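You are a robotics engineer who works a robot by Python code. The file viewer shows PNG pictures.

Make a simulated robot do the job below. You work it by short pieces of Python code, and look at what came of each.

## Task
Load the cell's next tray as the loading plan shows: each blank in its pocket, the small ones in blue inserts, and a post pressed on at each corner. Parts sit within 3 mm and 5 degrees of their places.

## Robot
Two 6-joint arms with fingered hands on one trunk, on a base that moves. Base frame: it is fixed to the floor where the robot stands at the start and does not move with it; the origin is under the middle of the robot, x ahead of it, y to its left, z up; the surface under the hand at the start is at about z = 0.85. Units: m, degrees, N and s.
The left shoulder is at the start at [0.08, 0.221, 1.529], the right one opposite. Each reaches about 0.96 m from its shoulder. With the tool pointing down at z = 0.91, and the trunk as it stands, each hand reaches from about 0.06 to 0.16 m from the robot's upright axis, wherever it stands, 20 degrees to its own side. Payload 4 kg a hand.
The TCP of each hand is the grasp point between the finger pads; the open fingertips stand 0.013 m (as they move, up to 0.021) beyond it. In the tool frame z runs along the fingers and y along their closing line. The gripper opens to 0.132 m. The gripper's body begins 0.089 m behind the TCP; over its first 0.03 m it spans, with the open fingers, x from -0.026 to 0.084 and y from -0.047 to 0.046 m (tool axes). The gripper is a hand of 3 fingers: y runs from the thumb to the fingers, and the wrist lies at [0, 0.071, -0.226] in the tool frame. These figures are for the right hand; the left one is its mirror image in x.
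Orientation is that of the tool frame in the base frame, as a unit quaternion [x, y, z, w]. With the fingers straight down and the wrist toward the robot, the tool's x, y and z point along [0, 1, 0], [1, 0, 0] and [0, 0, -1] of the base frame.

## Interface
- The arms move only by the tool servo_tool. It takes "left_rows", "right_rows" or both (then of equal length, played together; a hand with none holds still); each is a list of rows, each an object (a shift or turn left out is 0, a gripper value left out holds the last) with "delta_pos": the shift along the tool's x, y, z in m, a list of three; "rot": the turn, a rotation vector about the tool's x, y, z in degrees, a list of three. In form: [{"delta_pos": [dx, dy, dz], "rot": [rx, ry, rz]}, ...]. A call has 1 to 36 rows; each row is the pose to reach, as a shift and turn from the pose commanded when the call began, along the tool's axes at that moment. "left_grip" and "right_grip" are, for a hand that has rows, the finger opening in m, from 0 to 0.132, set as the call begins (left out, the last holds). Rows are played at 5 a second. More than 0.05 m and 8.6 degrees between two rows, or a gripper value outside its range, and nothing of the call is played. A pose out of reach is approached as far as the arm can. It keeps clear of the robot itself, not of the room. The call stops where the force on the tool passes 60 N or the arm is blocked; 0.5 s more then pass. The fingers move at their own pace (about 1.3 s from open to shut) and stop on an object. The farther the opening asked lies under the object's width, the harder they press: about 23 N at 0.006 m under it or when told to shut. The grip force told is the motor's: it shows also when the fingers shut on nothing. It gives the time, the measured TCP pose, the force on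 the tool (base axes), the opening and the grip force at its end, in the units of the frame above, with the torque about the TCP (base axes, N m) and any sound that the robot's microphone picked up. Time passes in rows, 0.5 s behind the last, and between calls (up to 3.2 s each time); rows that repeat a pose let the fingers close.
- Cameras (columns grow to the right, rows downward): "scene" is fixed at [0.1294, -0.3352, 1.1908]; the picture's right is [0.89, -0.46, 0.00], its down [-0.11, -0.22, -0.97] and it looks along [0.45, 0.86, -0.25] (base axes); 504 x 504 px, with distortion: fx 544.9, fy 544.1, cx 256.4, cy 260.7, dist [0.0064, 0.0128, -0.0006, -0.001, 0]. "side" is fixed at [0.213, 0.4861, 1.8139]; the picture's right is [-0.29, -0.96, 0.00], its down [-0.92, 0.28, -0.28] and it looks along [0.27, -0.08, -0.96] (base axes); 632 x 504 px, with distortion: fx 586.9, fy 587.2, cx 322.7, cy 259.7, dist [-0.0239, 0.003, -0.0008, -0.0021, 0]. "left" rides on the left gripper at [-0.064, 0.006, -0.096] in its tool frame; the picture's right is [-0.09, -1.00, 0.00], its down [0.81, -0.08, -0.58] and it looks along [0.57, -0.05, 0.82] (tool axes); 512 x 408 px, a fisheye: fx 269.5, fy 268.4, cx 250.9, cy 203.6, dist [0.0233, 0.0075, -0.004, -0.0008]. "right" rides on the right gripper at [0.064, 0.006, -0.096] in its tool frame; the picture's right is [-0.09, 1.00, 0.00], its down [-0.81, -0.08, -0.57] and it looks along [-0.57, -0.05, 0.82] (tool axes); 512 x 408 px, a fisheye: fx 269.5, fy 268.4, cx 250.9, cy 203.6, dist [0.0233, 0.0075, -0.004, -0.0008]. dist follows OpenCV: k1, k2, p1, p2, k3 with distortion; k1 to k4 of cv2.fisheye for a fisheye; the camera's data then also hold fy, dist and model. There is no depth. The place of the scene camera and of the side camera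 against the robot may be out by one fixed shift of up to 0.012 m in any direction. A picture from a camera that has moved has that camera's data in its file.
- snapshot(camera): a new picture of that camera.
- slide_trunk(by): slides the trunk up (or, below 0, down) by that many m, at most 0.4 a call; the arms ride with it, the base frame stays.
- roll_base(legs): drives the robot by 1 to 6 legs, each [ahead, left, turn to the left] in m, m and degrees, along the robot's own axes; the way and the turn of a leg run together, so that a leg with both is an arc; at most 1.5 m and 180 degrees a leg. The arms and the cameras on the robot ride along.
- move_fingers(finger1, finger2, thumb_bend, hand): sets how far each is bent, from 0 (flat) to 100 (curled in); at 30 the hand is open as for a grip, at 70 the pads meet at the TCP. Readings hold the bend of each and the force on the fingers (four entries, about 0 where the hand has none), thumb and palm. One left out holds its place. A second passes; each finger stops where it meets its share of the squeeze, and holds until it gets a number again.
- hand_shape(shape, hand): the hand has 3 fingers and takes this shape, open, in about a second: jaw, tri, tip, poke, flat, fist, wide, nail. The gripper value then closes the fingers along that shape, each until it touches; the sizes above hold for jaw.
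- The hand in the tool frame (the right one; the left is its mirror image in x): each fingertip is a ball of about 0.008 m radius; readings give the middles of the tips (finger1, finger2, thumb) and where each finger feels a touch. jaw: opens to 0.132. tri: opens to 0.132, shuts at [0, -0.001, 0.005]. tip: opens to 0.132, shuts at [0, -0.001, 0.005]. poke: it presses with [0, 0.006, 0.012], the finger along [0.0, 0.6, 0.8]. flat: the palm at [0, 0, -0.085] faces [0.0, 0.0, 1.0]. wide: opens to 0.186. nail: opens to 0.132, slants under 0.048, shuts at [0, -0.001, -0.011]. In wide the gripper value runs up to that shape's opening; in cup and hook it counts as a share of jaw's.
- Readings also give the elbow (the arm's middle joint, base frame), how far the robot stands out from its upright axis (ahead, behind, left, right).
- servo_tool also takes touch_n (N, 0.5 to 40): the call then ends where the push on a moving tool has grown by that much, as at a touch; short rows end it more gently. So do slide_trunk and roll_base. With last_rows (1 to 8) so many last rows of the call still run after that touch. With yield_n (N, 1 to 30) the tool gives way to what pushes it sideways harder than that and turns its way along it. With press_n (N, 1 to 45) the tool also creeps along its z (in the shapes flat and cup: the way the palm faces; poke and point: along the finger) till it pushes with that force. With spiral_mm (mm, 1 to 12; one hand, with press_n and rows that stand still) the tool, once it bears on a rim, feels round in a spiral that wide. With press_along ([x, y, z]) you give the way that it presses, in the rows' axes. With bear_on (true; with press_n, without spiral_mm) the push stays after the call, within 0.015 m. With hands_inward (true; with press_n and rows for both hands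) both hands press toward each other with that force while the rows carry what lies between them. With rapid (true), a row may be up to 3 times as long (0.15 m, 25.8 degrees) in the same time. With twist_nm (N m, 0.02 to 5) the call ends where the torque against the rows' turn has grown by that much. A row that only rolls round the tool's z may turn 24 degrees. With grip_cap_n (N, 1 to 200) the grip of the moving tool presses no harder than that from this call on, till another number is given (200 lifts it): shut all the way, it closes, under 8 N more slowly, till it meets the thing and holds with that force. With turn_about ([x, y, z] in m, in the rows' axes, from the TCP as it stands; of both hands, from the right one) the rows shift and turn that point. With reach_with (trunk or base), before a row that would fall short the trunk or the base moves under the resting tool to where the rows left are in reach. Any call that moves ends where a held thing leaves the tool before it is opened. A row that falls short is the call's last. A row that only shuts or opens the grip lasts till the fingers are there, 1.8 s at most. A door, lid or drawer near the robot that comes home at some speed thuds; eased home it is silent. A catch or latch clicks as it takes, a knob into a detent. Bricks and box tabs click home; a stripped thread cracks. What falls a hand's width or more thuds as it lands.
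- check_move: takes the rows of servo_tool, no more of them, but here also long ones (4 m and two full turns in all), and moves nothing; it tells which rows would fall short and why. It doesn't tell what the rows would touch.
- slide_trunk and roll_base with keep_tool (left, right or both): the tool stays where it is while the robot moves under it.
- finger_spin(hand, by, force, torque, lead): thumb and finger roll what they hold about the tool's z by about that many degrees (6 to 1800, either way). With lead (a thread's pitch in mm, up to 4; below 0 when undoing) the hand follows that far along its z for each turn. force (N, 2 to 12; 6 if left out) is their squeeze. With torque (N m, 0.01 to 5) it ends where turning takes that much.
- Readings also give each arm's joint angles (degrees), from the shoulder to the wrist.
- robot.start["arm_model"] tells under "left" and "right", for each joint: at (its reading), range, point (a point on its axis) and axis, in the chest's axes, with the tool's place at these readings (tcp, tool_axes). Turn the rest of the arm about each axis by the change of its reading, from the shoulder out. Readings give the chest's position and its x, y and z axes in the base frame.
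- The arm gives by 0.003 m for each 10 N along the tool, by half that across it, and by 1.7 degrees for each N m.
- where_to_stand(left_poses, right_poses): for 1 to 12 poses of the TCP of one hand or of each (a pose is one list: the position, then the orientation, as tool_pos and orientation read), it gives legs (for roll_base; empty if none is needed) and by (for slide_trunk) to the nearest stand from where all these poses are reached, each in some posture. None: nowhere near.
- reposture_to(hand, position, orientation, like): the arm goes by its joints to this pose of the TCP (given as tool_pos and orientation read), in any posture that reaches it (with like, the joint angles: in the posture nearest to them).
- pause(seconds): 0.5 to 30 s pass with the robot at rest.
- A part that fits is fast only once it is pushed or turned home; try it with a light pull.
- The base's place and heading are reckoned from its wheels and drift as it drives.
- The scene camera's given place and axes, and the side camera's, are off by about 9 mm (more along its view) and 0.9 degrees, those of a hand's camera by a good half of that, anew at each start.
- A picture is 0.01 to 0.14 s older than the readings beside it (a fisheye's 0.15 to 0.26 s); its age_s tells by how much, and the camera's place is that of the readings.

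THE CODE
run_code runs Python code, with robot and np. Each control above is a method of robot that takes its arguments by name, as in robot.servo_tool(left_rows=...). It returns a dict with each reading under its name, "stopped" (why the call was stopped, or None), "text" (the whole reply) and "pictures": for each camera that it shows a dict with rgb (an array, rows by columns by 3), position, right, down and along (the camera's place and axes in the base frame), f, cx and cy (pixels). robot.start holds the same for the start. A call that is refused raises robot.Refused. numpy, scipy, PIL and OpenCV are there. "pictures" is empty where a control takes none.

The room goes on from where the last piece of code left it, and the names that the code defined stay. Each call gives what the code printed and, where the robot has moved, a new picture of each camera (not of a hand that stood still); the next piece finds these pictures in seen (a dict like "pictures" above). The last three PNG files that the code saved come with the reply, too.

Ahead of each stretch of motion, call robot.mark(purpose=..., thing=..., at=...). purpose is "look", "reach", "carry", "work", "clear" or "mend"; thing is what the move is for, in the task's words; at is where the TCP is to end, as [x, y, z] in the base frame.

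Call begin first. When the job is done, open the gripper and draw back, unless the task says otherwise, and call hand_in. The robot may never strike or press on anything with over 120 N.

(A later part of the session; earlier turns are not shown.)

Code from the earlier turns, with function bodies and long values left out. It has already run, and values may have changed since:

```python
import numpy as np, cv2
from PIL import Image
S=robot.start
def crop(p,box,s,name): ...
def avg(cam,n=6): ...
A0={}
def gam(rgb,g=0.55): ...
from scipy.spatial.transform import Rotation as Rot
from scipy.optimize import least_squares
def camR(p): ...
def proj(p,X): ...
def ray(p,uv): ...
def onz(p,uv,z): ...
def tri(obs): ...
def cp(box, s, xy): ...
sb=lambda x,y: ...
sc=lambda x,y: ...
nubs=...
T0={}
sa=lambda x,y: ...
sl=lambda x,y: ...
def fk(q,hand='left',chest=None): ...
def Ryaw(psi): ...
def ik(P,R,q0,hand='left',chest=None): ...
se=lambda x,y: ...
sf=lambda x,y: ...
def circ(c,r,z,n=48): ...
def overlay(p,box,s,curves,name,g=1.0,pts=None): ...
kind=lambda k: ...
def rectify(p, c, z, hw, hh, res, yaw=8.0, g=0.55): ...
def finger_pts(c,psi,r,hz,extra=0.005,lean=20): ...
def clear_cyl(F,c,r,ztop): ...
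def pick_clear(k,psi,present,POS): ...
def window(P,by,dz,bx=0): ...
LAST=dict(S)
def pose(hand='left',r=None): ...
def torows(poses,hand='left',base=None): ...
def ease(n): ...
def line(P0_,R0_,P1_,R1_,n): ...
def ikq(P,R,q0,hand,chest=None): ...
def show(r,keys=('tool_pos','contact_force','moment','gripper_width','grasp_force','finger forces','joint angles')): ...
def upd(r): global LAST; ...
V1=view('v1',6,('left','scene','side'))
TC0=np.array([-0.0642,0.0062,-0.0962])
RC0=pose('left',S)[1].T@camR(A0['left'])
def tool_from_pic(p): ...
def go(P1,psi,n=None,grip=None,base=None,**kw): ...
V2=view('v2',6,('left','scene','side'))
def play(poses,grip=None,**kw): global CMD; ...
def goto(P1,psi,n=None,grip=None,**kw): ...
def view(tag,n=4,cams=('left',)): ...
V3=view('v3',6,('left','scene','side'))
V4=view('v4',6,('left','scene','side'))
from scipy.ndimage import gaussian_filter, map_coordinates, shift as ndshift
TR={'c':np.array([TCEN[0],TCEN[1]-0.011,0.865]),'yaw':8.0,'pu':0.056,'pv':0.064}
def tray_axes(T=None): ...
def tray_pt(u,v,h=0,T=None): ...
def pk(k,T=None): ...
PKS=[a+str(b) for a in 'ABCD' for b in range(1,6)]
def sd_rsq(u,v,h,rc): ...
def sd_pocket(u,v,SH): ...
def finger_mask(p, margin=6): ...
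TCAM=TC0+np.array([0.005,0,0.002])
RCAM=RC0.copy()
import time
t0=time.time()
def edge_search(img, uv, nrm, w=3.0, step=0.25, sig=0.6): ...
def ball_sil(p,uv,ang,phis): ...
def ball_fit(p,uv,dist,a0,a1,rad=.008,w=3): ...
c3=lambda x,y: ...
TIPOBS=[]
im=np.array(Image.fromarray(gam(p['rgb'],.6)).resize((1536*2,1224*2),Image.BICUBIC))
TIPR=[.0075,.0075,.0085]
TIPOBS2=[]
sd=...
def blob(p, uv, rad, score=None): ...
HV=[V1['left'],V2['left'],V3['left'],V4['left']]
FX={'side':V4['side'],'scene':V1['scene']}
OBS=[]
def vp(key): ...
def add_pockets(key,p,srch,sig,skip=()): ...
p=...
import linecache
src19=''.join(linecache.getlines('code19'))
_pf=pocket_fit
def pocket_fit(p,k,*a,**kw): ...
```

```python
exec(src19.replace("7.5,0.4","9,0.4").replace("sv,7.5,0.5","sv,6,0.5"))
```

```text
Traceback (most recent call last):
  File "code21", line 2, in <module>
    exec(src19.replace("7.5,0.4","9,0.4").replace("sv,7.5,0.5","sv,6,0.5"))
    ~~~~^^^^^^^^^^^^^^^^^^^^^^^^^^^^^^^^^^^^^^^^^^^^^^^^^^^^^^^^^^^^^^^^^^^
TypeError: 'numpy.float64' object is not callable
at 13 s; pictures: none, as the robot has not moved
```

```python
sdd=lambda x,y:cp((75,255),6,(x,y))
src19b=src19.replace("7.5,0.4","9,0.4").replace("sv,7.5,0.5","sv,6,0.5").replace(",sd(",",sdd(")
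exec(src19b)
```

```text
0 n 10 rms 0.18 []
1 n 23 rms 0.18 []
2 n 30 rms 0.70 [('s1', [0.4, 1.2]), ('s2', [0.5, 2.1]), ('b1', [0.6, 3.6]), ('al2', [0.1, 1.2]), ('b2', [-0.1, 1.9]), ('cred', [0.0, -1.2])]
3 n 22 rms 0.58 [('s1', [0.3, 1.3]), ('i1', [-1.8, -0.5]), ('i4', [0.4, 2.1])]
side n 61 rms 0.20 []
scene n 52 rms 0.33 [('s1', [-0.7, 0.9]), ('i1', [1.3, -0.0])]
tips [[2.3, -1.0], [0.6, 0.5], [-0.7, 0.4], [1.2, 0.2], [0.7, 1.2], [0.5, 0.5], [-1.8, -2.1], [-1.0, 0.2], [-1.2, 0.5], [-1.3, -1.7], [-0.5, -0.3], [-2.5, 1.3], [-0.7, -3.2], [0.1, -0.4], [-1.7, -0.2]]
sct [-0.4 -0.6] sct [-0.3 -1.1] sct [ 0.2 -0.1] sct [-0.6 -0.3] sct [-0.5 -0.3] sct [-0.6  0. ] 
TR {'c': array([0.4791, 0.6234, 0.8683]), 'yaw': np.float64(8.265834731413815), 'pu': np.float64(0.055758792890958905), 'pv': np.float64(0.06388924781794073)} sd [0.0007 0.0006 0.0007 0.1444 0.0002 0.0002]
cam [-0.0594  0.0029 -0.0989] [0.0003 0.0003 0.0004] [-0.233   0.0116 -0.4755] side [ 0.0038 -0.0141 -0.0016  0.0045  0.0011  0.0077] scene [-0.0026  0.0034  0.0016 -0.003  -0.0065 -0.007 ]
v1 est-prior [ 1.5 -0.2  0.1] [-0.05 -0.02 -0.  ] est-cmd None
v2 est-prior [-0.6 -0.4 -0.4] [-0.06 -0.03 -0.01] est-cmd (array([ 2.3, -2.1, -0.1]), array([ 0.13, -0.09, -0.09]))
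v3 est-prior [0.2 0.3 0.3] [0.03 0.05 0.02] est-cmd (array([ 1.4, -1.8,  0.1]), array([-0.05,  0.06,  0.06]))
v4 est-prior [-0.8  0.3  0.1] [-0.   -0.05  0.09] est-cmd (array([ 2.1, -0.2, -1.9]), array([-0.15,  0.1 ,  0.13]))
19.17198896408081
L1 [0.335  0.7149 0.8683] uv [-0.1113 -0.1295  0.    ]
L2 [0.3432 0.6598 0.8683] uv [-0.0556 -0.1293  0.    ]
L3 [0.3515 0.6045 0.8683] uv [ 0.0004 -0.129   0.    ]
L4 [0.3594 0.5492 0.8684] uv [ 0.0562 -0.1291  0.0001]
L5 [0.3676 0.4943 0.8683] uv [ 0.1117 -0.1289  0.    ]
LA [0.3695 0.7644 0.8683] uv [-0.1553 -0.0882  0.    ]
LB [0.4256 0.7727 0.8683] uv [-0.1555 -0.0315 -0.    ]
LC [0.4886 0.7823 0.8683] uv [-0.1559  0.0322  0.    ]
LD [0.545  0.7903 0.8683] uv [-0.1557  0.0892  0.    ]
al1 [0.4349 0.3722 0.8801] uv 
al2 [0.6046 0.3528 0.8803] uv 
al3 [0.5612 0.2323 0.88  ] uv 
al4 [0.4851 0.2585 0.8801] uv 
b1 [0.544  0.3441 0.8802] uv 
b2 [0.6196 0.2924 0.8801] uv 
b3 [0.6257 0.2356 0.8802] uv 
b4 [0.5481 0.1651 0.88  ] uv 
cA1 [0.6623 0.6264 0.9185] uv 
cA4 [0.6816 0.4939 0.9183] uv 
cA5 [0.6881 0.4495 0.9182] uv 
cB1 [0.6864 0.6298 0.9608] uv 
cB4 [0.7057 0.4974 0.9605] uv 
cBR [0.6761 0.4139 0.8894] uv 
cred [0.7101 0.382  0.9404] uv 
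i1 [0.4402 0.3161 0.8707] uv 
i2 [0.5535 0.2881 0.8706] uv 
i3 [0.6159 0.176  0.8706] uv 
i4 [0.4704 0.1849 0.8707] uv 
p1 [0.4325 0.2749 0.8925] uv 
p2 [0.5119 0.2104 0.8923] uv 
p3 [0.5077 0.1507 0.8924] uv 
p4 [0.4308 0.1434 0.8921] uv 
pinA1 [0.3408 0.7602 0.879 ] uv [-0.1553 -0.1173  0.0107]
pinA5 [0.3852 0.4525 0.8794] uv [ 0.1556 -0.1175  0.0111]
pinD1 [0.5732 0.7938 0.8791] uv [-0.1552  0.1176  0.0108]
pinD5 [0.6179 0.4865 0.8788] uv [0.1554 0.1176 0.0105]
red [0.4937 0.3979 0.8802] uv 
s1 [0.5358 0.4005 0.8761] uv 
s2 [0.5873 0.4036 0.8763] uv 
s3 [0.4876 0.3258 0.8765] uv 
s4 [0.4353 0.2365 0.8761] uv
at 13 s; pictures: none, as the robot has not moved
```

```python
tcam=posed(HV[0],TCAM,RCAM)
def on_x(uv,x):
    d=ray(tcam,uv)[0]; return TCAM+d*(x-TCAM[0])/d[0]
for nm,uv,x in [('w44 f1 dip',c3(412,495),-.012),('w44 f1 pip',c3(215,625),-.012),('w44 th dip',c3(1028,632),0),('w44 th pip',c3(1228,785),0),('w60 f1 dip',c3(360,492),-.012),('w60 f1 pip',c3(185,630),-.012),('w60 th dip',c3(1068,635),0),('w60 th pip',c3(1248,790),0)]:
    print(nm,on_x(uv,x))
Z0=0.8535
DIM={'al':[(.0155,.0225),(.0155,.004),(.020,.003),(.020,0)],'s':[(.011,.0185),(.011,.003),(.0135,.003),(.0135,0)],'p':[(.009,.039),(.009,0)],'i':[(.0205,.017),(.0145,.017),(.0205,0),(.0145,.009)]}
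DIM['b']=DIM['re']=DIM['al']
PARTS=list(T0)
cur=[(circ(PT[k],r,Z0+h),(0,255,0)) for k in PARTS for r,h in DIM[kind(k)]]
overlay(CAL[3],(130,90,400,330),6,cur,'a.png',.7)
overlay(CAL['scene'],(195,305,425,440),7,cur,'b.png',.7)
```

```text
w44 f1 dip [-0.012   0.0423 -0.0109]
w44 f1 pip [-0.012   0.054  -0.0411]
w44 th dip [ 0.     -0.0407 -0.0128]
w44 th pip [ 0.     -0.0597 -0.0414]
w60 f1 dip [-0.012   0.0498 -0.0109]
w60 f1 pip [-0.012   0.0571 -0.0425]
w60 th dip [ 0.     -0.0469 -0.0127]
w60 th pip [-0.     -0.0625 -0.0422]
at 13 s; pictures: a.png, b.png
```

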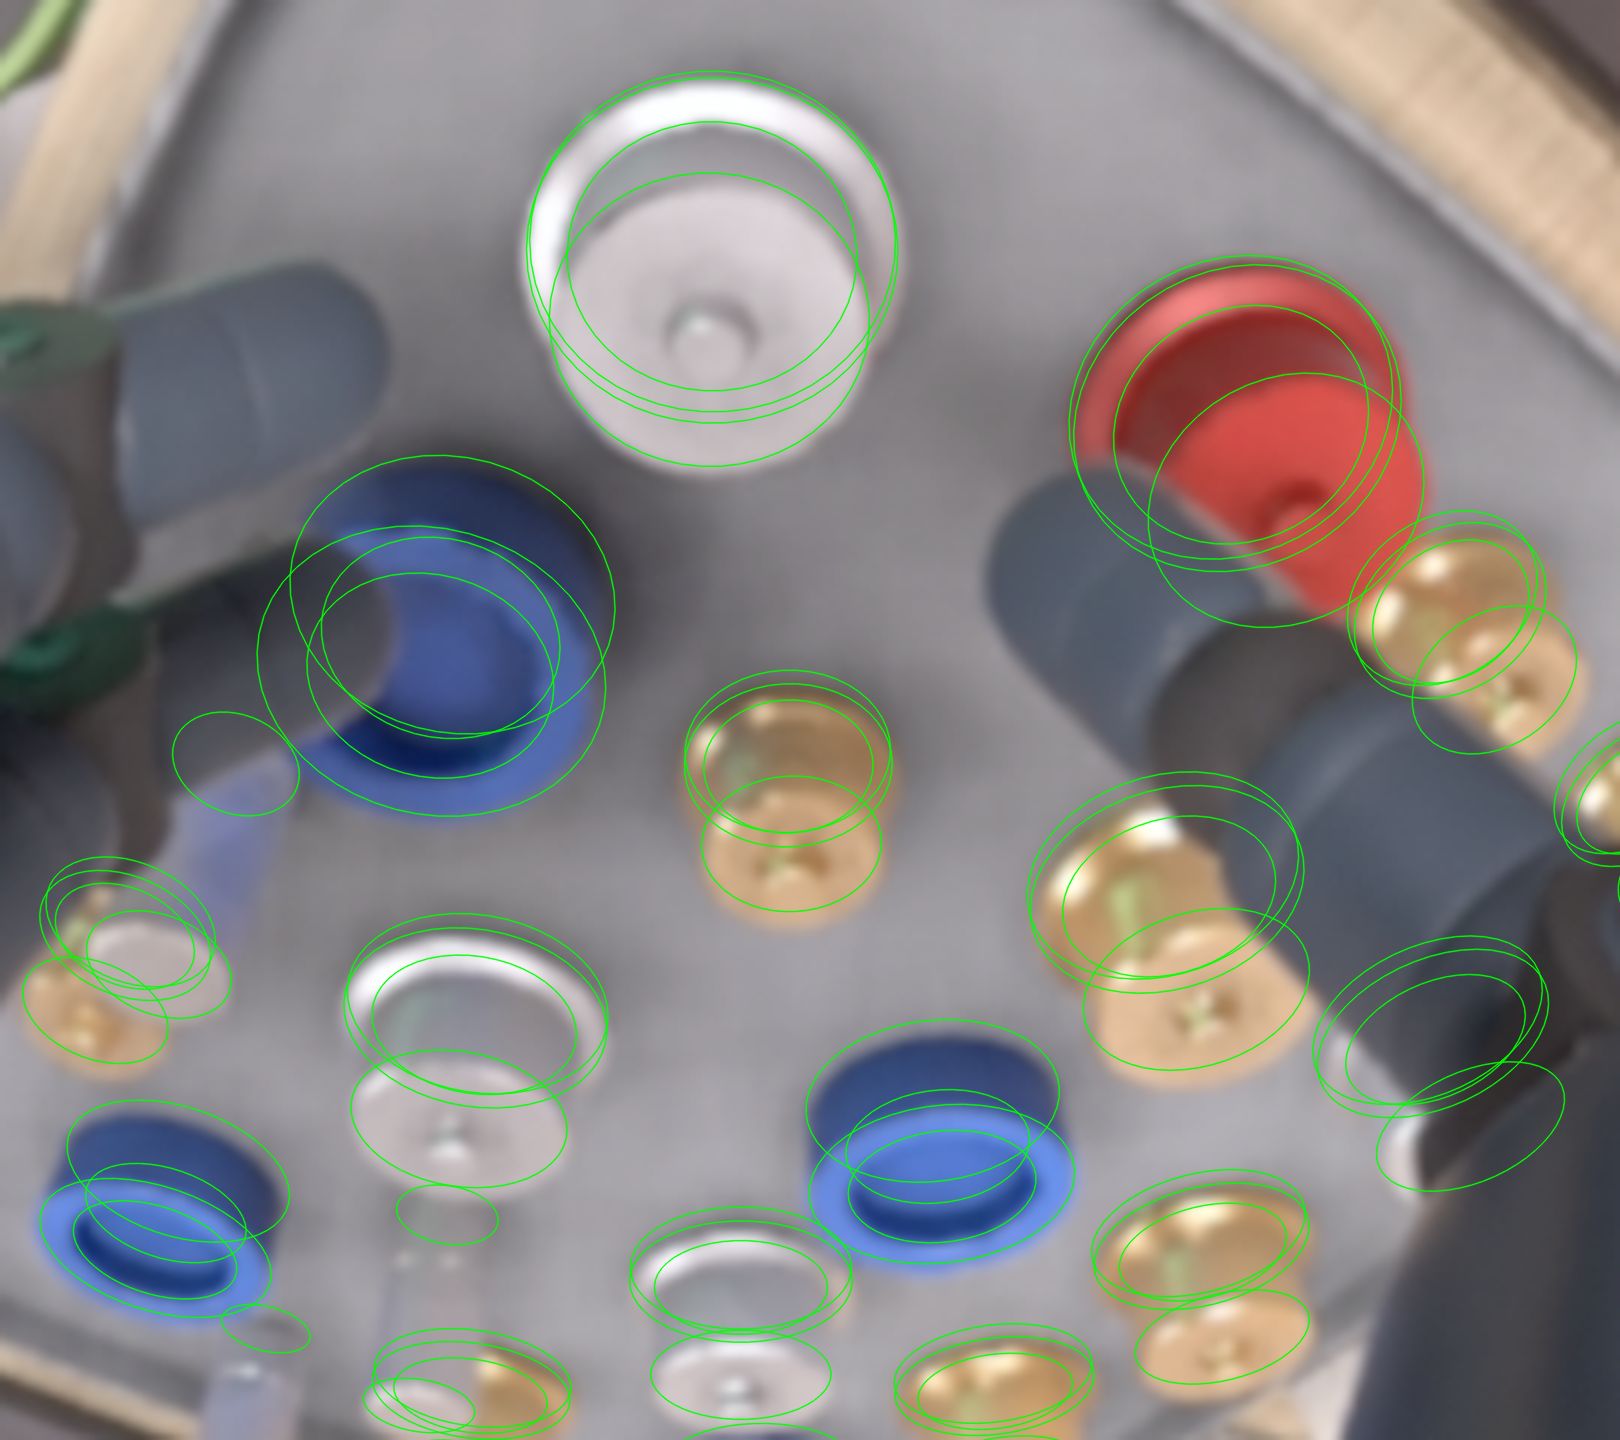

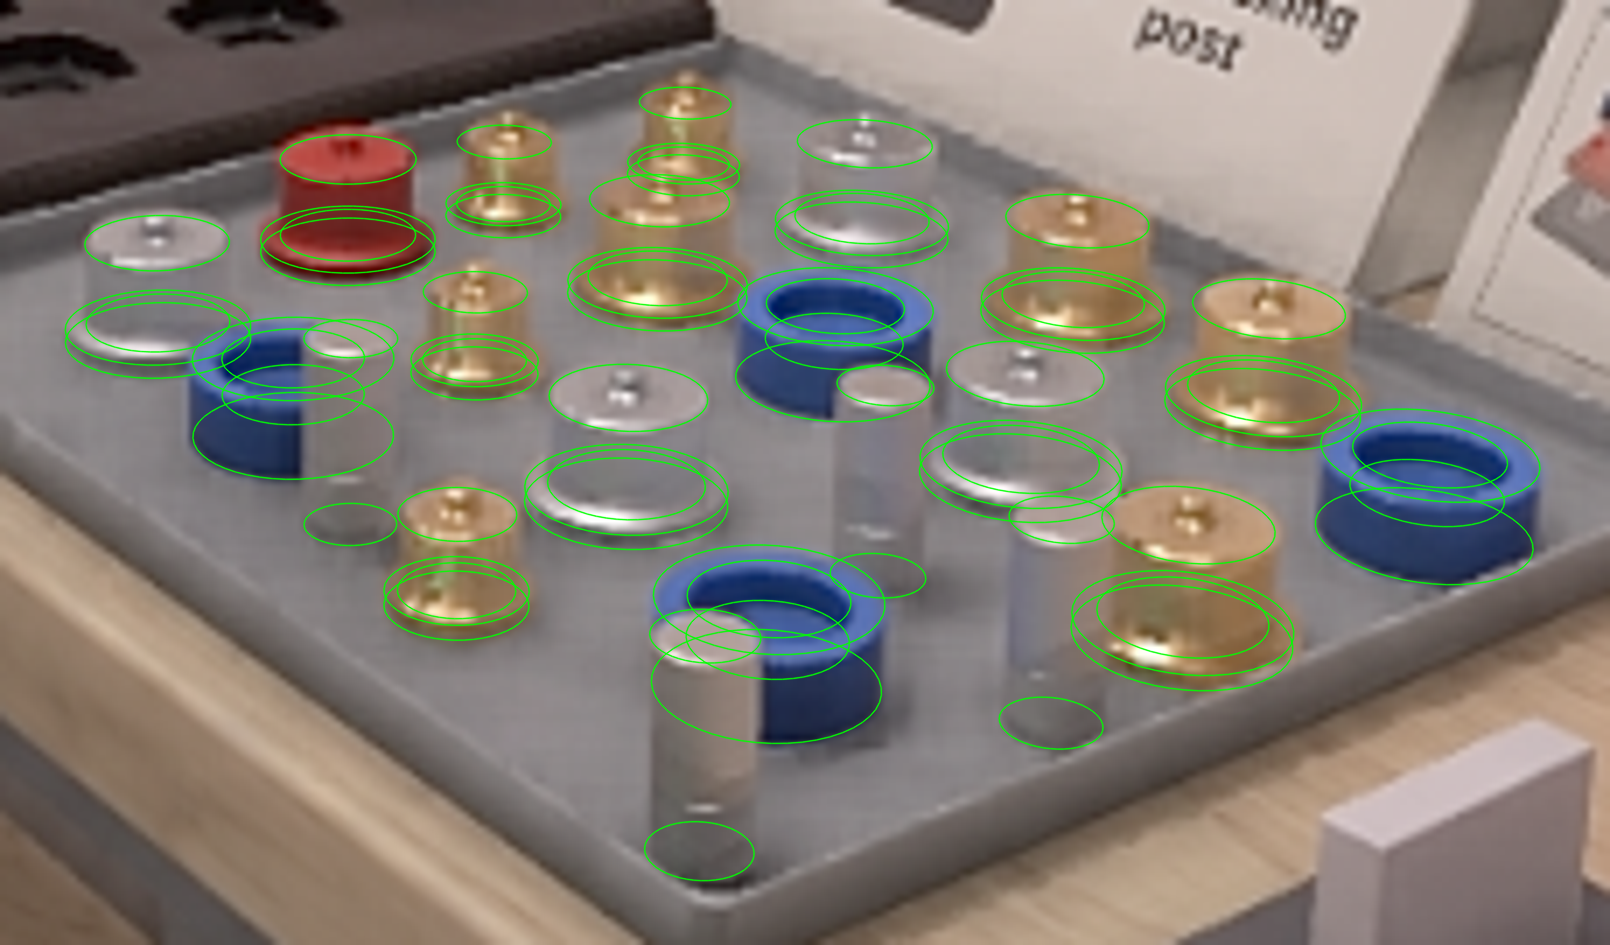

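```python
def finger_caps(tips):
    out=[]
    for i,t in enumerate(tips):
        y=abs(t[1]); s=1 if i<2 else -1
        if i<2: dip=np.array([t[0],.0423+(y-.030)*.93,-.0109]); pip=np.array([t[0],.054+(y-.030)*.38,-.0415])
        else: dip=np.array([t[0],-(.0407+(y-.0304)*.75),-.0128]); pip=np.array([t[0],-(.0597+(y-.0304)*.34),-.0415])
        out+=[(np.array(t),dip,TIPR[i],.0095),(dip,pip,.0095,.011),(pip,np.array([t[0],s*.03,-.085]),.0115,.0125)]
    return out
def finger_mask(p,margin=4):
    m=np.zeros(p['rgb'].shape[:2],np.uint8)
    if p['model']!='fisheye': return m>0
    yy,xx=np.mgrid[:408,:512]; m[np.hypot(xx-255.5,yy-203.5)>285]=1
    q=posed(p,TCAM,RCAM)
    for a,b,r0,r1 in finger_caps(p['tips']):
        for f in np.linspace(0,1,10):
            X=a+(b-a)*f; uv=proj(q,X)[0]; d=np.linalg.norm(X-TCAM)
            cv2.circle(m,(int(round(uv[0])),int(round(uv[1]))),int(285*np.arcsin(min((r0+(r1-r0)*f)/d,.9))+margin),1,-1)
    return m>0
def hidden(cam,X,cyls):
    # cyls: (x,y,r,z0,z1); true where the line from X to the camera passes through one
    d=cam['position']-X; hid=np.zeros(len(X),bool)
    for x,y,r,za,zb in cyls:
        ta=np.maximum((za-X[:,2])/d[:,2],0); tb=(zb-X[:,2])/d[:,2]; o=X[:,:2]-[x,y]
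        t=np.clip(-(o*d[:,:2]).sum(1)/(d[:,:2]**2).sum(1),ta,np.maximum(tb,ta))
        hid|=(tb>ta+1e-9)&(np.linalg.norm(o+t[:,None]*d[:,:2],axis=1)<r)
    return hid
# sizes: body radius, top height, foot radius, foot height, bore radius
SZ={'al':[.0158,.0235,.0198,.001,0],'b':[.0158,.0235,.0198,.001,0],'re':[.0158,.0235,.0198,.001,0],'s':[.011,.021,.0137,.001,0],'p':[.009,.038,.009,0,0],'i':[.0205,.0165,.0205,0,.0145]}
Z0=0.855
POS={k:np.r_[PT[k][:2],Z0] for k in PARTS}
def solids(k,P=None,grow=0,sz=None):
    P=POS[k] if P is None else P; s=sz or SZ[kind(k)]
    return [(P[0],P[1],s[0]+grow,P[2],P[2]+s[1]+max(grow,-.0003)),(P[0],P[1],s[2]+grow,P[2],P[2]+.003)]
def part_curves(k,P,s):
    c=[circ(P,s[0],P[2]+s[1],60)[:-1],circ(P,s[2],P[2]+s[3],60)[:-1]]
    if kind(k)=='i': c.append(circ(P,s[4],P[2]+s[1],60)[:-1])
    if kind(k)=='p': c=c[:1]
    return c
def measure_part(cam,k,P,s,others,mask,w):
    out=[]
    for j,C in enumerate(part_curves(k,P,s)):
        uv=proj(cam,C); tg=np.roll(uv,-1,0)-np.roll(uv,1,0); N=np.c_[tg[:,1],-tg[:,0]]; N/=np.linalg.norm(N,axis=1)[:,None]
        N*=np.sign(((uv-uv.mean(0))*N).sum(1))[:,None]
        H,W=cam['rgb'].shape[:2]; ok=(uv[:,0]>4)&(uv[:,0]<W-5)&(uv[:,1]>4)&(uv[:,1]<H-5)
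        ok[ok]&=~mask[uv[ok,1].round().astype(int),uv[ok,0].round().astype(int)]
        ok&=~hidden(cam,C,others)
        if j==1:
            tow=(cam['position']-P)[:2]; tow/=np.linalg.norm(tow)
            ok&=((C-P)[:,:2]@tow>-0.1*s[2])
        if ok.sum()<6: continue
        off,st=edge_search(cam['rgb'],uv[ok],N[ok],w)
        good=(np.abs(off)<w-.2)&(st>.12)
        out.append((j,np.where(ok)[0][good],(uv[ok]+off[:,None]*N[ok])[good],N[ok][good],np.minimum(st[good]/.5,1)))
    return out
def fit_parts(cams,names,dims=True,iters=(3,2,1.5)):
    global Z0
    masks=[finger_mask(c) for c in cams]; kinds=sorted({kind(k) for k in names})
    for w in iters:
        M=[]
        for c,m in zip(cams,masks):
            for k in names:
                oth=[s for j in POS if j!=k for s in solids(j,grow=.0015)]
                M.append((c,k,measure_part(c,k,POS[k],SZ[kind(k)],oth,m,w if c['model']=='fisheye' else w*.7)))
        def un(x):
            z=Z0+x[0]; P={k:np.r_[POS[k][:2]+x[1+2*i:3+2*i],z] for i,k in enumerate(names)}; o=1+2*len(names); sz={}
            for i,t in enumerate(kinds):
                d=x[o+4*i:o+4*i+4]; s=list(SZ[t]); s[0]+=d[0]; s[1]+=d[1]; s[2]+=d[0] if t in 'ip' else d[2]; s[4]+=d[3]; sz[t]=s
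            return z,P,sz
        def res(x):
            z,P,sz=un(x); out=[x/.003]
            for c,k,ms in M:
                cs=part_curves(k,P[k],sz[kind(k)])
                for j,idx,q,N,wt in ms:
                    if len(idx): out.append(((proj(c,cs[j][idx])-q)*N).sum(1)*wt/.5)
            return np.concatenate(out)
        s=least_squares(res,np.zeros(1+2*len(names)+4*len(kinds)),loss='cauchy',x_scale=.001,max_nfev=12)
        Z0,P,sz=un(s.x); POS.update(P); SZ.update(sz); print('cost',s.cost/len(s.fun),Z0)
t0=time.time(); fit_parts([CAL[2],CAL[3],CAL['scene'],posed(V1['side'],CAL['side']['position'],camR(CAL['side']))],PARTS); print(time.time()-t0)
print({k:(np.array(v)*1000).round(1).tolist() for k,v in SZ.items()}); print({k:((POS[k]-PT[k])[:2]*1000).round(1).tolist() for k in PARTS})
cur=[(np.r_[C,C[:1]],(0,255,0)) for k in PARTS for C in part_curves(k,POS[k],SZ[kind(k)])]
overlay(CAL[3],(130,90,400,360),5,cur,'a.png',.7)
overlay(CAL['scene'],(195,305,425,440),7,cur,'b.png',.7)
```

```text
cost 0.35920124317398855 0.8563634137101277
cost 0.270565207147483 0.8566799620817928
cost 0.233218532663037 0.856753339714361
95.65709090232849
{'al': [15.2, 20.5, 19.9, 1.0, -0.0], 'b': [15.3, 20.7, 19.9, 1.0, -0.0], 're': [15.2, 21.1, 20.4, 1.0, -0.0], 's': [10.7, 17.4, 13.9, 1.0, 0.0], 'p': [8.7, 35.9, 8.7, 0.0, -0.0], 'i': [20.7, 13.3, 20.7, 0.0, 14.5]}
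{'al1': [0.3, -0.2], 'red': [-0.8, -0.1], 's1': [1.4, -0.9], 's2': [0.5, -0.6], 'al2': [1.2, -0.4], 'b1': [1.8, -0.8], 's3': [0.6, -0.7], 'b2': [0.9, -0.6], 'b3': [1.1, -0.8], 'al3': [0.8, -0.8], 'al4': [0.3, -0.3], 's4': [0.2, -0.8], 'b4': [0.9, -0.7], 'p1': [-0.3, -0.4], 'p2': [-0.1, -0.5], 'p3': [0.2, -0.6], 'p4': [-0.2, -0.7], 'i1': [-1.3, -1.3], 'i2': [0.3, -0.5], 'i3': [-0.4, -0.8], 'i4': [-0.3, -1.1]}
at 13 s; pictures: a.png, b.png
```

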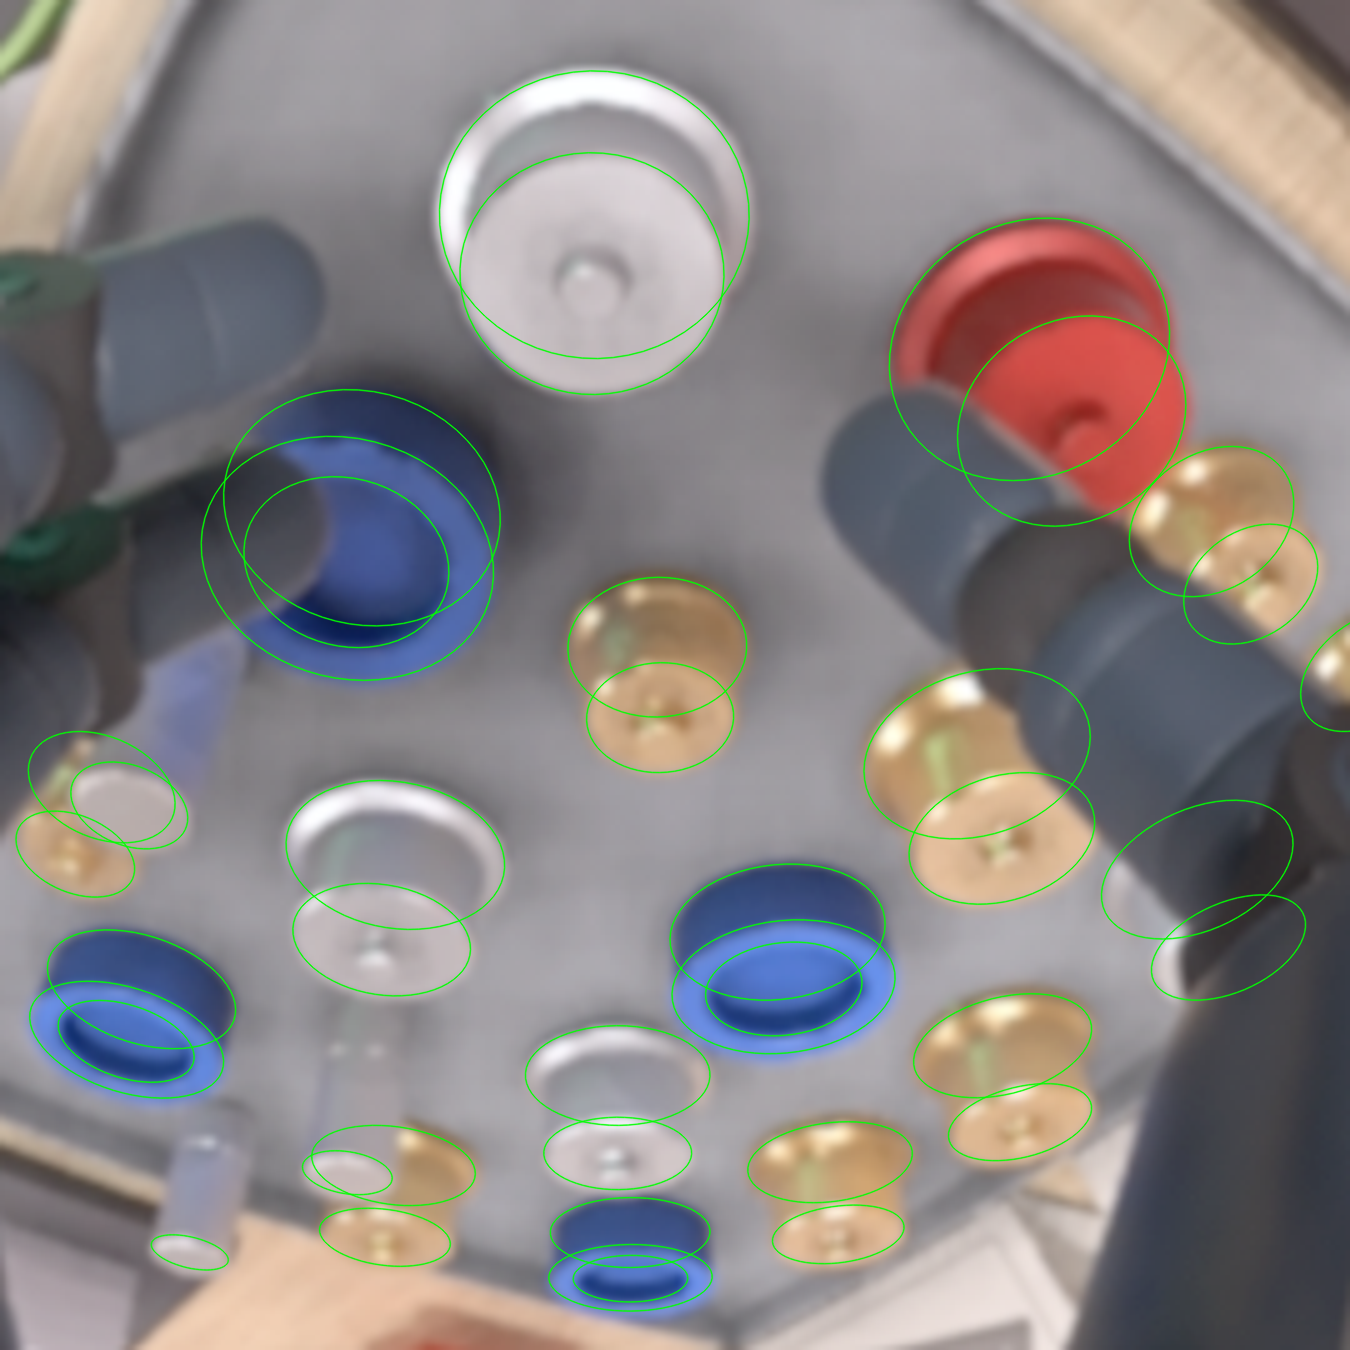

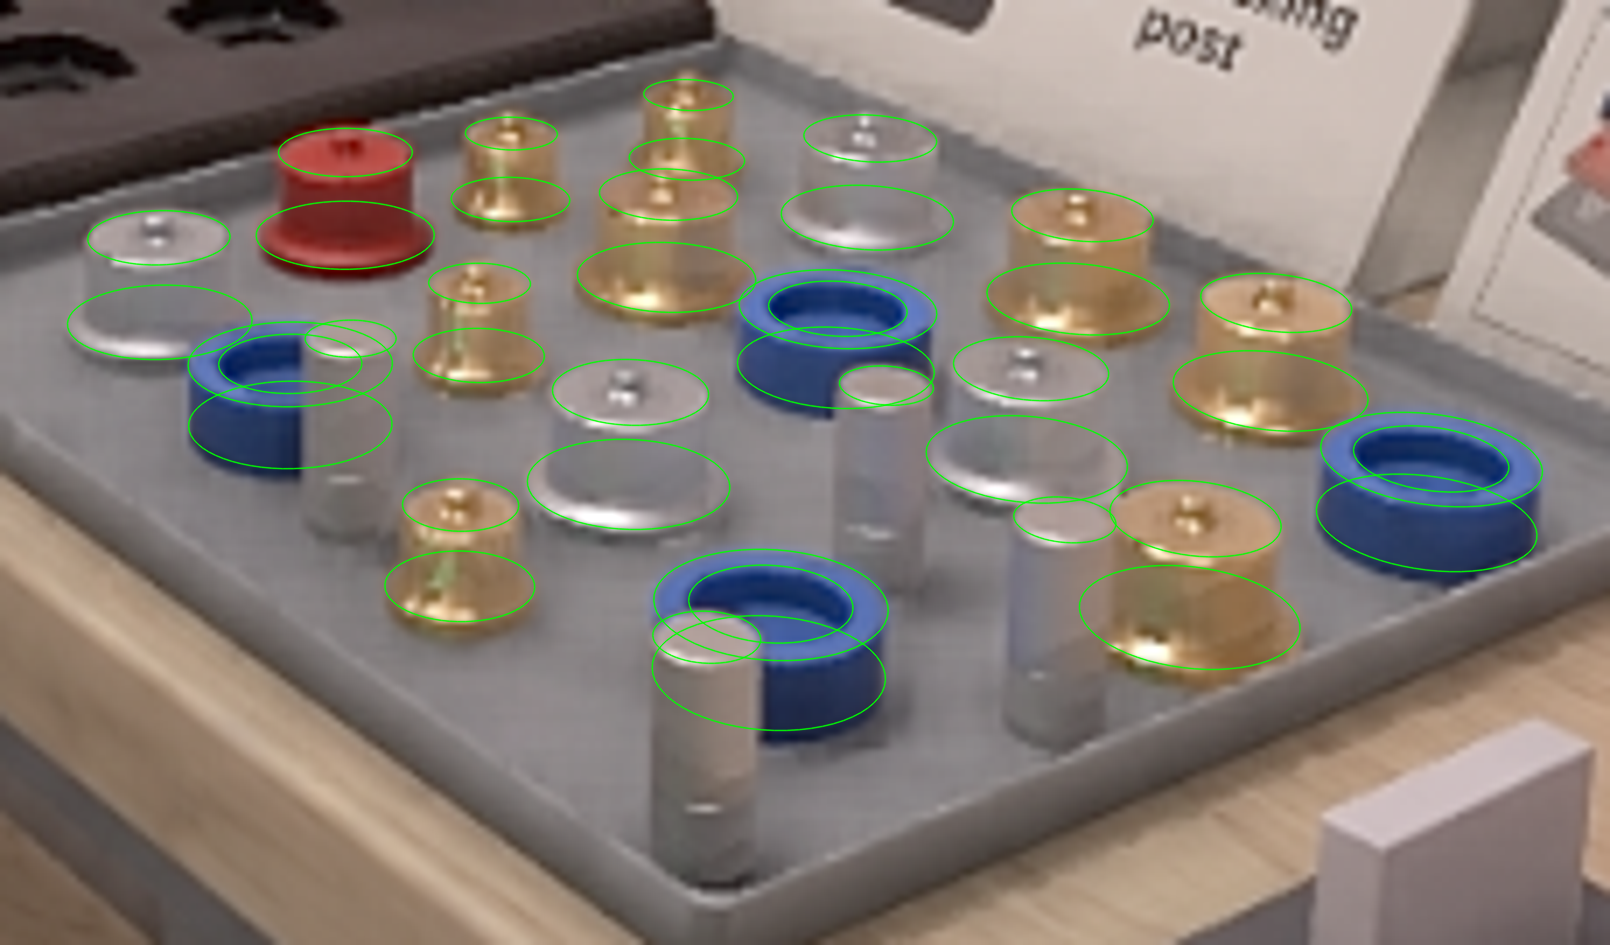

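```python
ZF=0.8537; DZ=Z0-ZF   # POS holds a model point DZ above each part's foot
SZ['i'][3]=-0.002
SOL={'al':[(.0153,.0236),(.020,.005),(.004,.028)],'s':[(.0108,.0205),(.014,.005),(.003,.025)],'i':[(.0207,.0165)],'p':[(.0088,.039)]}
SOL['b']=SOL['re']=SOL['al']
GH={'al':.0175,'re':.0175,'b':.0175,'s':.0160,'i':.0122,'p':.028}
def grip_geo(t):
    r=SOL[t][0][0]; a=r+.0085; b=np.sqrt((r+.0075)**2-.012**2); return (a-b)/2-.0002,(a+b)/2   # part centre y, tip y
def open_w(t,extra=.004): return 2*(grip_geo(t)[1]+extra)-.0165
def tcp_for(foot,psi,t):
    c,_=grip_geo(t); return np.array(foot,float)-Ryaw(psi)@np.array([0,c,0])+[0,0,GH[t]+.005]
def fpts(P,psi,ytip):
    R=Ryaw(psi); out=[]
    for a,b,r0,r1 in finger_caps([[-.012,ytip,.005],[.012,ytip,.005],[0,-ytip-.0004,.0041]]):
        for f in np.linspace(0,1,6): out.append(np.r_[P+R@(a+(b-a)*f),r0+(r1-r0)*f])
    return np.array(out)
RIM=[np.array(v) for v in ([.372,.415],[.415,.116],[.675,.152],[.630,.451])]
def clearance(foot,psi,t,others,extra=.004):
    F=fpts(tcp_for(foot,psi,t),psi,grip_geo(t)[1]+extra)
    c=min([clear_cyl(F,P,r,P[2]+h) for tt,P in others for r,h in SOL[tt]]+[.03])
    for a,b in zip(RIM,RIM[1:]+RIM[:1]):
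        u=np.clip((F[:,:2]-a)@(b-a)/((b-a)@(b-a)),0,1); d=np.linalg.norm(F[:,:2]-a-u[:,None]*(b-a),axis=1)
        c=min(c,(np.hypot(np.maximum(d-.002,0),np.maximum(F[:,2]-.866,0))-F[:,3]).min())
    return c
foot=lambda k:np.r_[POS[k][:2],ZF]
def chest(): return (np.array(LAST['chest position']),np.eye(3))
def reach_ok(P,psi,up=(0,0.06)):
    m=[]
    for u in up:
        q,e,mg=ik(np.array(P)+[0,0,u],Ryaw(psi),[0,20,0,80,-30,-70,psi],'left',chest()); m.append(-99 if e>1 else min(mg,q[3]-20))
    return min(m)
psis=list(range(-200,-69,10))
REACH={k:[reach_ok(tcp_for(foot(k),p,kind(k)),p) for p in psis] for k in PARTS}
def table(present):
    print('    ',' '.join(f'{p:5d}' for p in psis))
    for k in present:
        oth=[(kind(j),foot(j)) for j in present if j!=k]
        print(f'{k:4s}',' '.join(f'{clearance(foot(k),p,kind(k),oth)*1000:4.0f}'+(' ' if m>4 else 'x') for p,m in zip(psis,REACH[k])))
table(PARTS)
print({t:(round(open_w(t),4),np.round(grip_geo(t),4)) for t in SOL})
```

```text
-200  -190  -180  -170  -160  -150  -140  -130  -120  -110  -100   -90   -80   -70
al1    17x   15x   10x    6     5     5     7     4     2     1     1     3     3x    1x
red     0x   -3x   -5x   -4    -2     3     4     5     3     1    -1    -1    -1    -1x
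s1     -7x   -6x   -3x   -4    -6    -7    -6    -3     2     3     2     4     4     3 
s2      3x    4x    6x    6     4     3     5     8     6     3     0     0     1     4 
al2     3x    3x    2x    2     3     3     4     7    10     6     4     4     3     2 
b1     10x    6x    3x    2     4     7     8     4     2     0     1     2     3     1x
s3     -1x   -1x   -0     2     0    -1    -1    -1     1     3     7    10    12x   11x
b2      0x   -1x   -1    -2    -1    -1     1     3     3     1     0     2     3x    0x
b3      2x    1x   -0    -0    -0     1     3     4     3     5x    3x    0x   -0x    2x
al3     7x    1    -4    -4    -1    -2    -5    -3     3     5     2    -0    -1     0x
al4     0x   -2    -4    -2     4     5     4     4     6    10     4    -1x   -4x   -3x
s4      5x    6     5     1    -0    -0     2     5     4    -2    -8   -14x  -14x   -8x
b4     -3x   -9   -13   -10    -6   -11   -13    -8    -2    -2    -2    -2    -1x   -2x
p1      7x    9    11    12    10     7     5     4     4     4     4     4x    4x    4x
p2      8x    7     7     8     9     9    10     8     8     7     7     8x   10x    9x
p3      7     4     2     0     0     1     2     5     8     8     8     8x    9x    8x
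p4      8     8     8     8     8     8     8     8     8     8     8x    9x    9x    9x
i1      6x    1x   -5    -7    -6    -2    -2    -8   -15   -14    -7   -13   -16x   -9x
i2      9x    4x    1     1     5     8     7     6    -1    -6    -8    -7    -7    -8x
i3      3x    0     1     4     1    -1    -4    -7    -8x   -8x   -8x   -8x   -8x   -8x
i4      0     8     8    -0    -8   -13   -12    -5    -9    -6     1     8x    1x   -7x
{'al': (np.float64(0.0347), array([0.002 , 0.0216])), 's': (np.float64(0.0246), array([0.0025, 0.0166])), 'i': (np.float64(0.0462), array([0.0016, 0.0274])), 'p': (np.float64(0.0198), array([0.0029, 0.0142])), 'b': (np.float64(0.0347), array([0.002 , 0.0216])), 're': (np.float64(0.0347), array([0.002 , 0.0216]))}
at 13 s; pictures: none, as the robot has not moved
```

```python
fine=list(range(-190,-94,5))
okr=lambda k,p:np.interp(p,psis,REACH[k])>5
PAIR={k:{j:np.array([clearance(foot(k),p,kind(k),[(kind(j),foot(j))]) if okr(k,p) else -1 for p in fine]) for j in PARTS if j!=k} for k in PARTS}
def best(k,present):
    c=np.min([PAIR[k][j] for j in present if j!=k]+[PAIR[k]['p4' if k!='p4' else 'p1']*0+np.array([.03 if okr(k,p) else -1 for p in fine])],0)
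    s=np.minimum(c,.009)-np.abs(np.array(fine)+130)*2e-5; i=s.argmax(); return c[i],fine[i]
import random
bestO=None
for trial in range(300):
    random.seed(trial); pres=list(PARTS); order=[]; ni=ns=0
    while len(pres)>4:
        c=[(min(best(k,pres)[0],.009)+random.random()*.003,k) for k in pres if kind(k)!='p' and (kind(k)!='s' or ni>ns)]
        k='al1' if not order else max(c)[1]; order.append((k,)+best(k,pres)); pres.remove(k); ni+=kind(k)=='i'; ns+=kind(k)=='s'
    sc_=sum(np.exp(-o[1]/.002) for o in order)
    if bestO is None or sc_<bestO[0]: bestO=(sc_,order)
print([(k,round(c*1000,1),p) for k,c,p in bestO[1]])
PLAN={'A1':'b','A2':'i','A3':'re','A4':'b','A5':'i','B1':'al','B4':'al','C1':'i','C2':'b','C4':'i','C5':'b','D2':'al','D5':'al'}
PD=.0085
pfoot=lambda k:pk(k)-[0,0,PD]
pp=list(range(-160,-69,10)); print('   ',pp)
for k,t in PLAN.items():
    oth=[(tt,pfoot(j)) for j,tt in PLAN.items() if j!=k]+[('s',pfoot(j)+[0,0,.0085]) for j,tt in PLAN.items() if j!=k and tt=='i']
    print(k,t,' '.join(f'{clearance(pfoot(k)+[0,0,.003*(t=="i")],p,t,oth,.003)*1000:4.0f}'+(' ' if reach_ok(tcp_for(pfoot(k),p,t),p)>4 else 'x') for p in pp))
```

```text
[('al1', np.float64(8.2), -175), ('i4', np.float64(11.7), -185), ('al4', np.float64(9.7), -110), ('i2', np.float64(10.2), -140), ('s3', np.float64(8.2), -95), ('red', np.float64(8.0), -140), ('al3', np.float64(9.2), -110), ('b1', np.float64(17.6), -130), ('s1', np.float64(11.5), -130), ('al2', np.float64(9.7), -125), ('i1', np.float64(7.0), -170), ('s4', np.float64(7.2), -170), ('i3', np.float64(3.9), -170), ('s2', np.float64(14.6), -130), ('b3', np.float64(9.3), -115), ('b2', np.float64(10.3), -110), ('b4', np.float64(-2.1), -120)]
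    [-160, -150, -140, -130, -120, -110, -100, -90, -80, -70]
A1 b    7x   10x    8x    4x    2     0    -1     1     3     0 
A2 i   20x   15x   11x    6    -0    -4    -6    -5    -6    -5 
A3 re   20x   16x   12x    7     3     0    -0    -0    -1     0 
A4 b    7x   10x    8     4     2     0    -1    -0    -1     0 
A5 i   28x   23    19    16    11     4    -1    -5    -6    -4 
B1 al    6x    6x    7x   11x   15    20    23    26    28    23 
B4 al    6x    6x    7    11    15    20    23    26    28    23 
C1 i    0x    0x    3x    6    -0    -4    -6    -4    -3    -5 
C2 b    7x   10x   15x   14     9     5     1    -0    -1     0 
C4 i    0x    0     3     6    -0    -4    -6    -4    -3    -5 
C5 b    7x   10    15    14     9     5     1    -0    -1     0 
D2 al    6x    6x    7    11    15    20    24    28    30    30 
D5 al    6x    6     7    11    15    20    24    28    30    30
at 13 s; pictures: none, as the robot has not moved
```

```python
for nm,ob in [('FL',[(CAL['side'],sb(368,1076)),(CAL['scene'],sc(47,274)),(CAL[3],c3(637,50))]),('FR',[(CAL['side'],sb(1163,708)),(CAL['scene'],sc(686,716))]),('BR',[(CAL['side'],sb(815,78)),(CAL['scene'],sc(1414,410))]),('BL',[(CAL['side'],sb(52,402)),(CAL['scene'],sc(690,103)),(CAL[3],c3(1398,660))])]:
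    print(nm,tri(ob))
eu,ev=tray_axes()
def rect(c,hu,hv,z):
    P=[np.r_[c[:2],z]+a*hu*eu+b*hv*ev for a,b in ((-1,-1),(1,-1),(1,1),(-1,1),(-1,-1))]
    return np.concatenate([np.linspace(a,b,30) for a,b in zip(P,P[1:])])
rc_=np.array([0.5225,0.2835,0])
overlay(CAL['scene'],(160,290,460,460),5,[(rect(rc_,.154,.132,.8645),(0,255,0))],'a.png',.7)
overlay(posed(V1['side'],CAL['side']['position'],camR(CAL['side'])),(260,110,510,340),5,[(rect(rc_,.154,.132,.8645),(0,255,0))],'b.png',.7)
import itertools
pf=list(range(-145,-99,5))
RP={k:np.array([reach_ok(tcp_for(pfoot(k),p,t),p)>5 for p in pf]) for k,t in PLAN.items()}
def obj(k,t): return (t,pfoot(k)+[0,0,.0085*(t=='s')])
ITEMS=[(k,t) for k,t in PLAN.items()]+[(k,'s') for k,t in PLAN.items() if t=='i']
PP={a:{b:np.array([clearance(obj(*a)[1]+[0,0,.003*(a[1]=='i')],p,a[1],[obj(*b)],.003) for p in pf]) for b in ITEMS if b[0]!=a[0]} for a in ITEMS}
order=bestO[1]; bestA=None
for trial in range(4000):
    random.seed(trial); done=[]; res_=[]; cost=0
    for k,c,pp_ in order:
        t=kind(k); cand=[a for a in ITEMS if a[1]==t and a not in done and (t!='s' or (a[0],'i') in done)]
        a=random.choice(cand) if done else ('B4','al')
        cl=np.min([PP[a][b] for b in done if b[0]!=a[0]]+[np.where(RP[a[0]],.03,-1)],0); i=(np.minimum(cl,.01)-np.abs(np.array(pf)-pp_)*2e-5).argmax()
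        res_.append((k,pp_,a[0],pf[i],round(cl[i]*1000,1))); cost+=np.exp(-cl[i]/.002)+abs(pf[i]-pp_)*1e-4; done.append(a)
    if bestA is None or cost<bestA[0]: bestA=(cost,res_)
for x in bestA[1]: print(x)
```

```text
FL (array([0.3726, 0.4135, 0.8639]), [array([-0.7, -0.2]), array([-0.4,  0.1]), array([-1.4,  1.4])])
FR (array([0.4166, 0.1174, 0.8629]), [array([ 0. , -0.4]), array([-0.6,  0.2])])
BR (array([0.6738, 0.1534, 0.8645]), [array([-0.,  0.]), array([ 0., -0.])])
BL (array([0.6282, 0.4515, 0.8673]), [array([-0.6,  0.5]), array([ 0.3, -0.3]), array([-1.2,  0.6])])
('al1', -175, 'B4', -145, np.float64(30.0))
('i4', -185, 'C1', -130, np.float64(30.0))
('al4', -110, 'D5', -110, np.float64(30.0))
('i2', -140, 'C4', -125, np.float64(11.0))
('s3', -95, 'C1', -100, np.float64(30.0))
('red', -140, 'A3', -135, np.float64(30.0))
('al3', -110, 'B1', -110, np.float64(27.2))
('b1', -130, 'A1', -120, np.float64(25.9))
('s1', -130, 'C4', -130, np.float64(16.2))
('al2', -125, 'D2', -125, np.float64(30.0))
('i1', -170, 'A5', -145, np.float64(20.5))
('s4', -170, 'A5', -145, np.float64(30.0))
('i3', -170, 'A2', -130, np.float64(5.7))
('s2', -130, 'A2', -130, np.float64(11.0))
('b3', -115, 'C5', -125, np.float64(11.2))
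('b2', -110, 'A4', -145, np.float64(9.7))
('b4', -120, 'C2', -125, np.float64(11.2))
at 13 s; pictures: a.png, b.png
```

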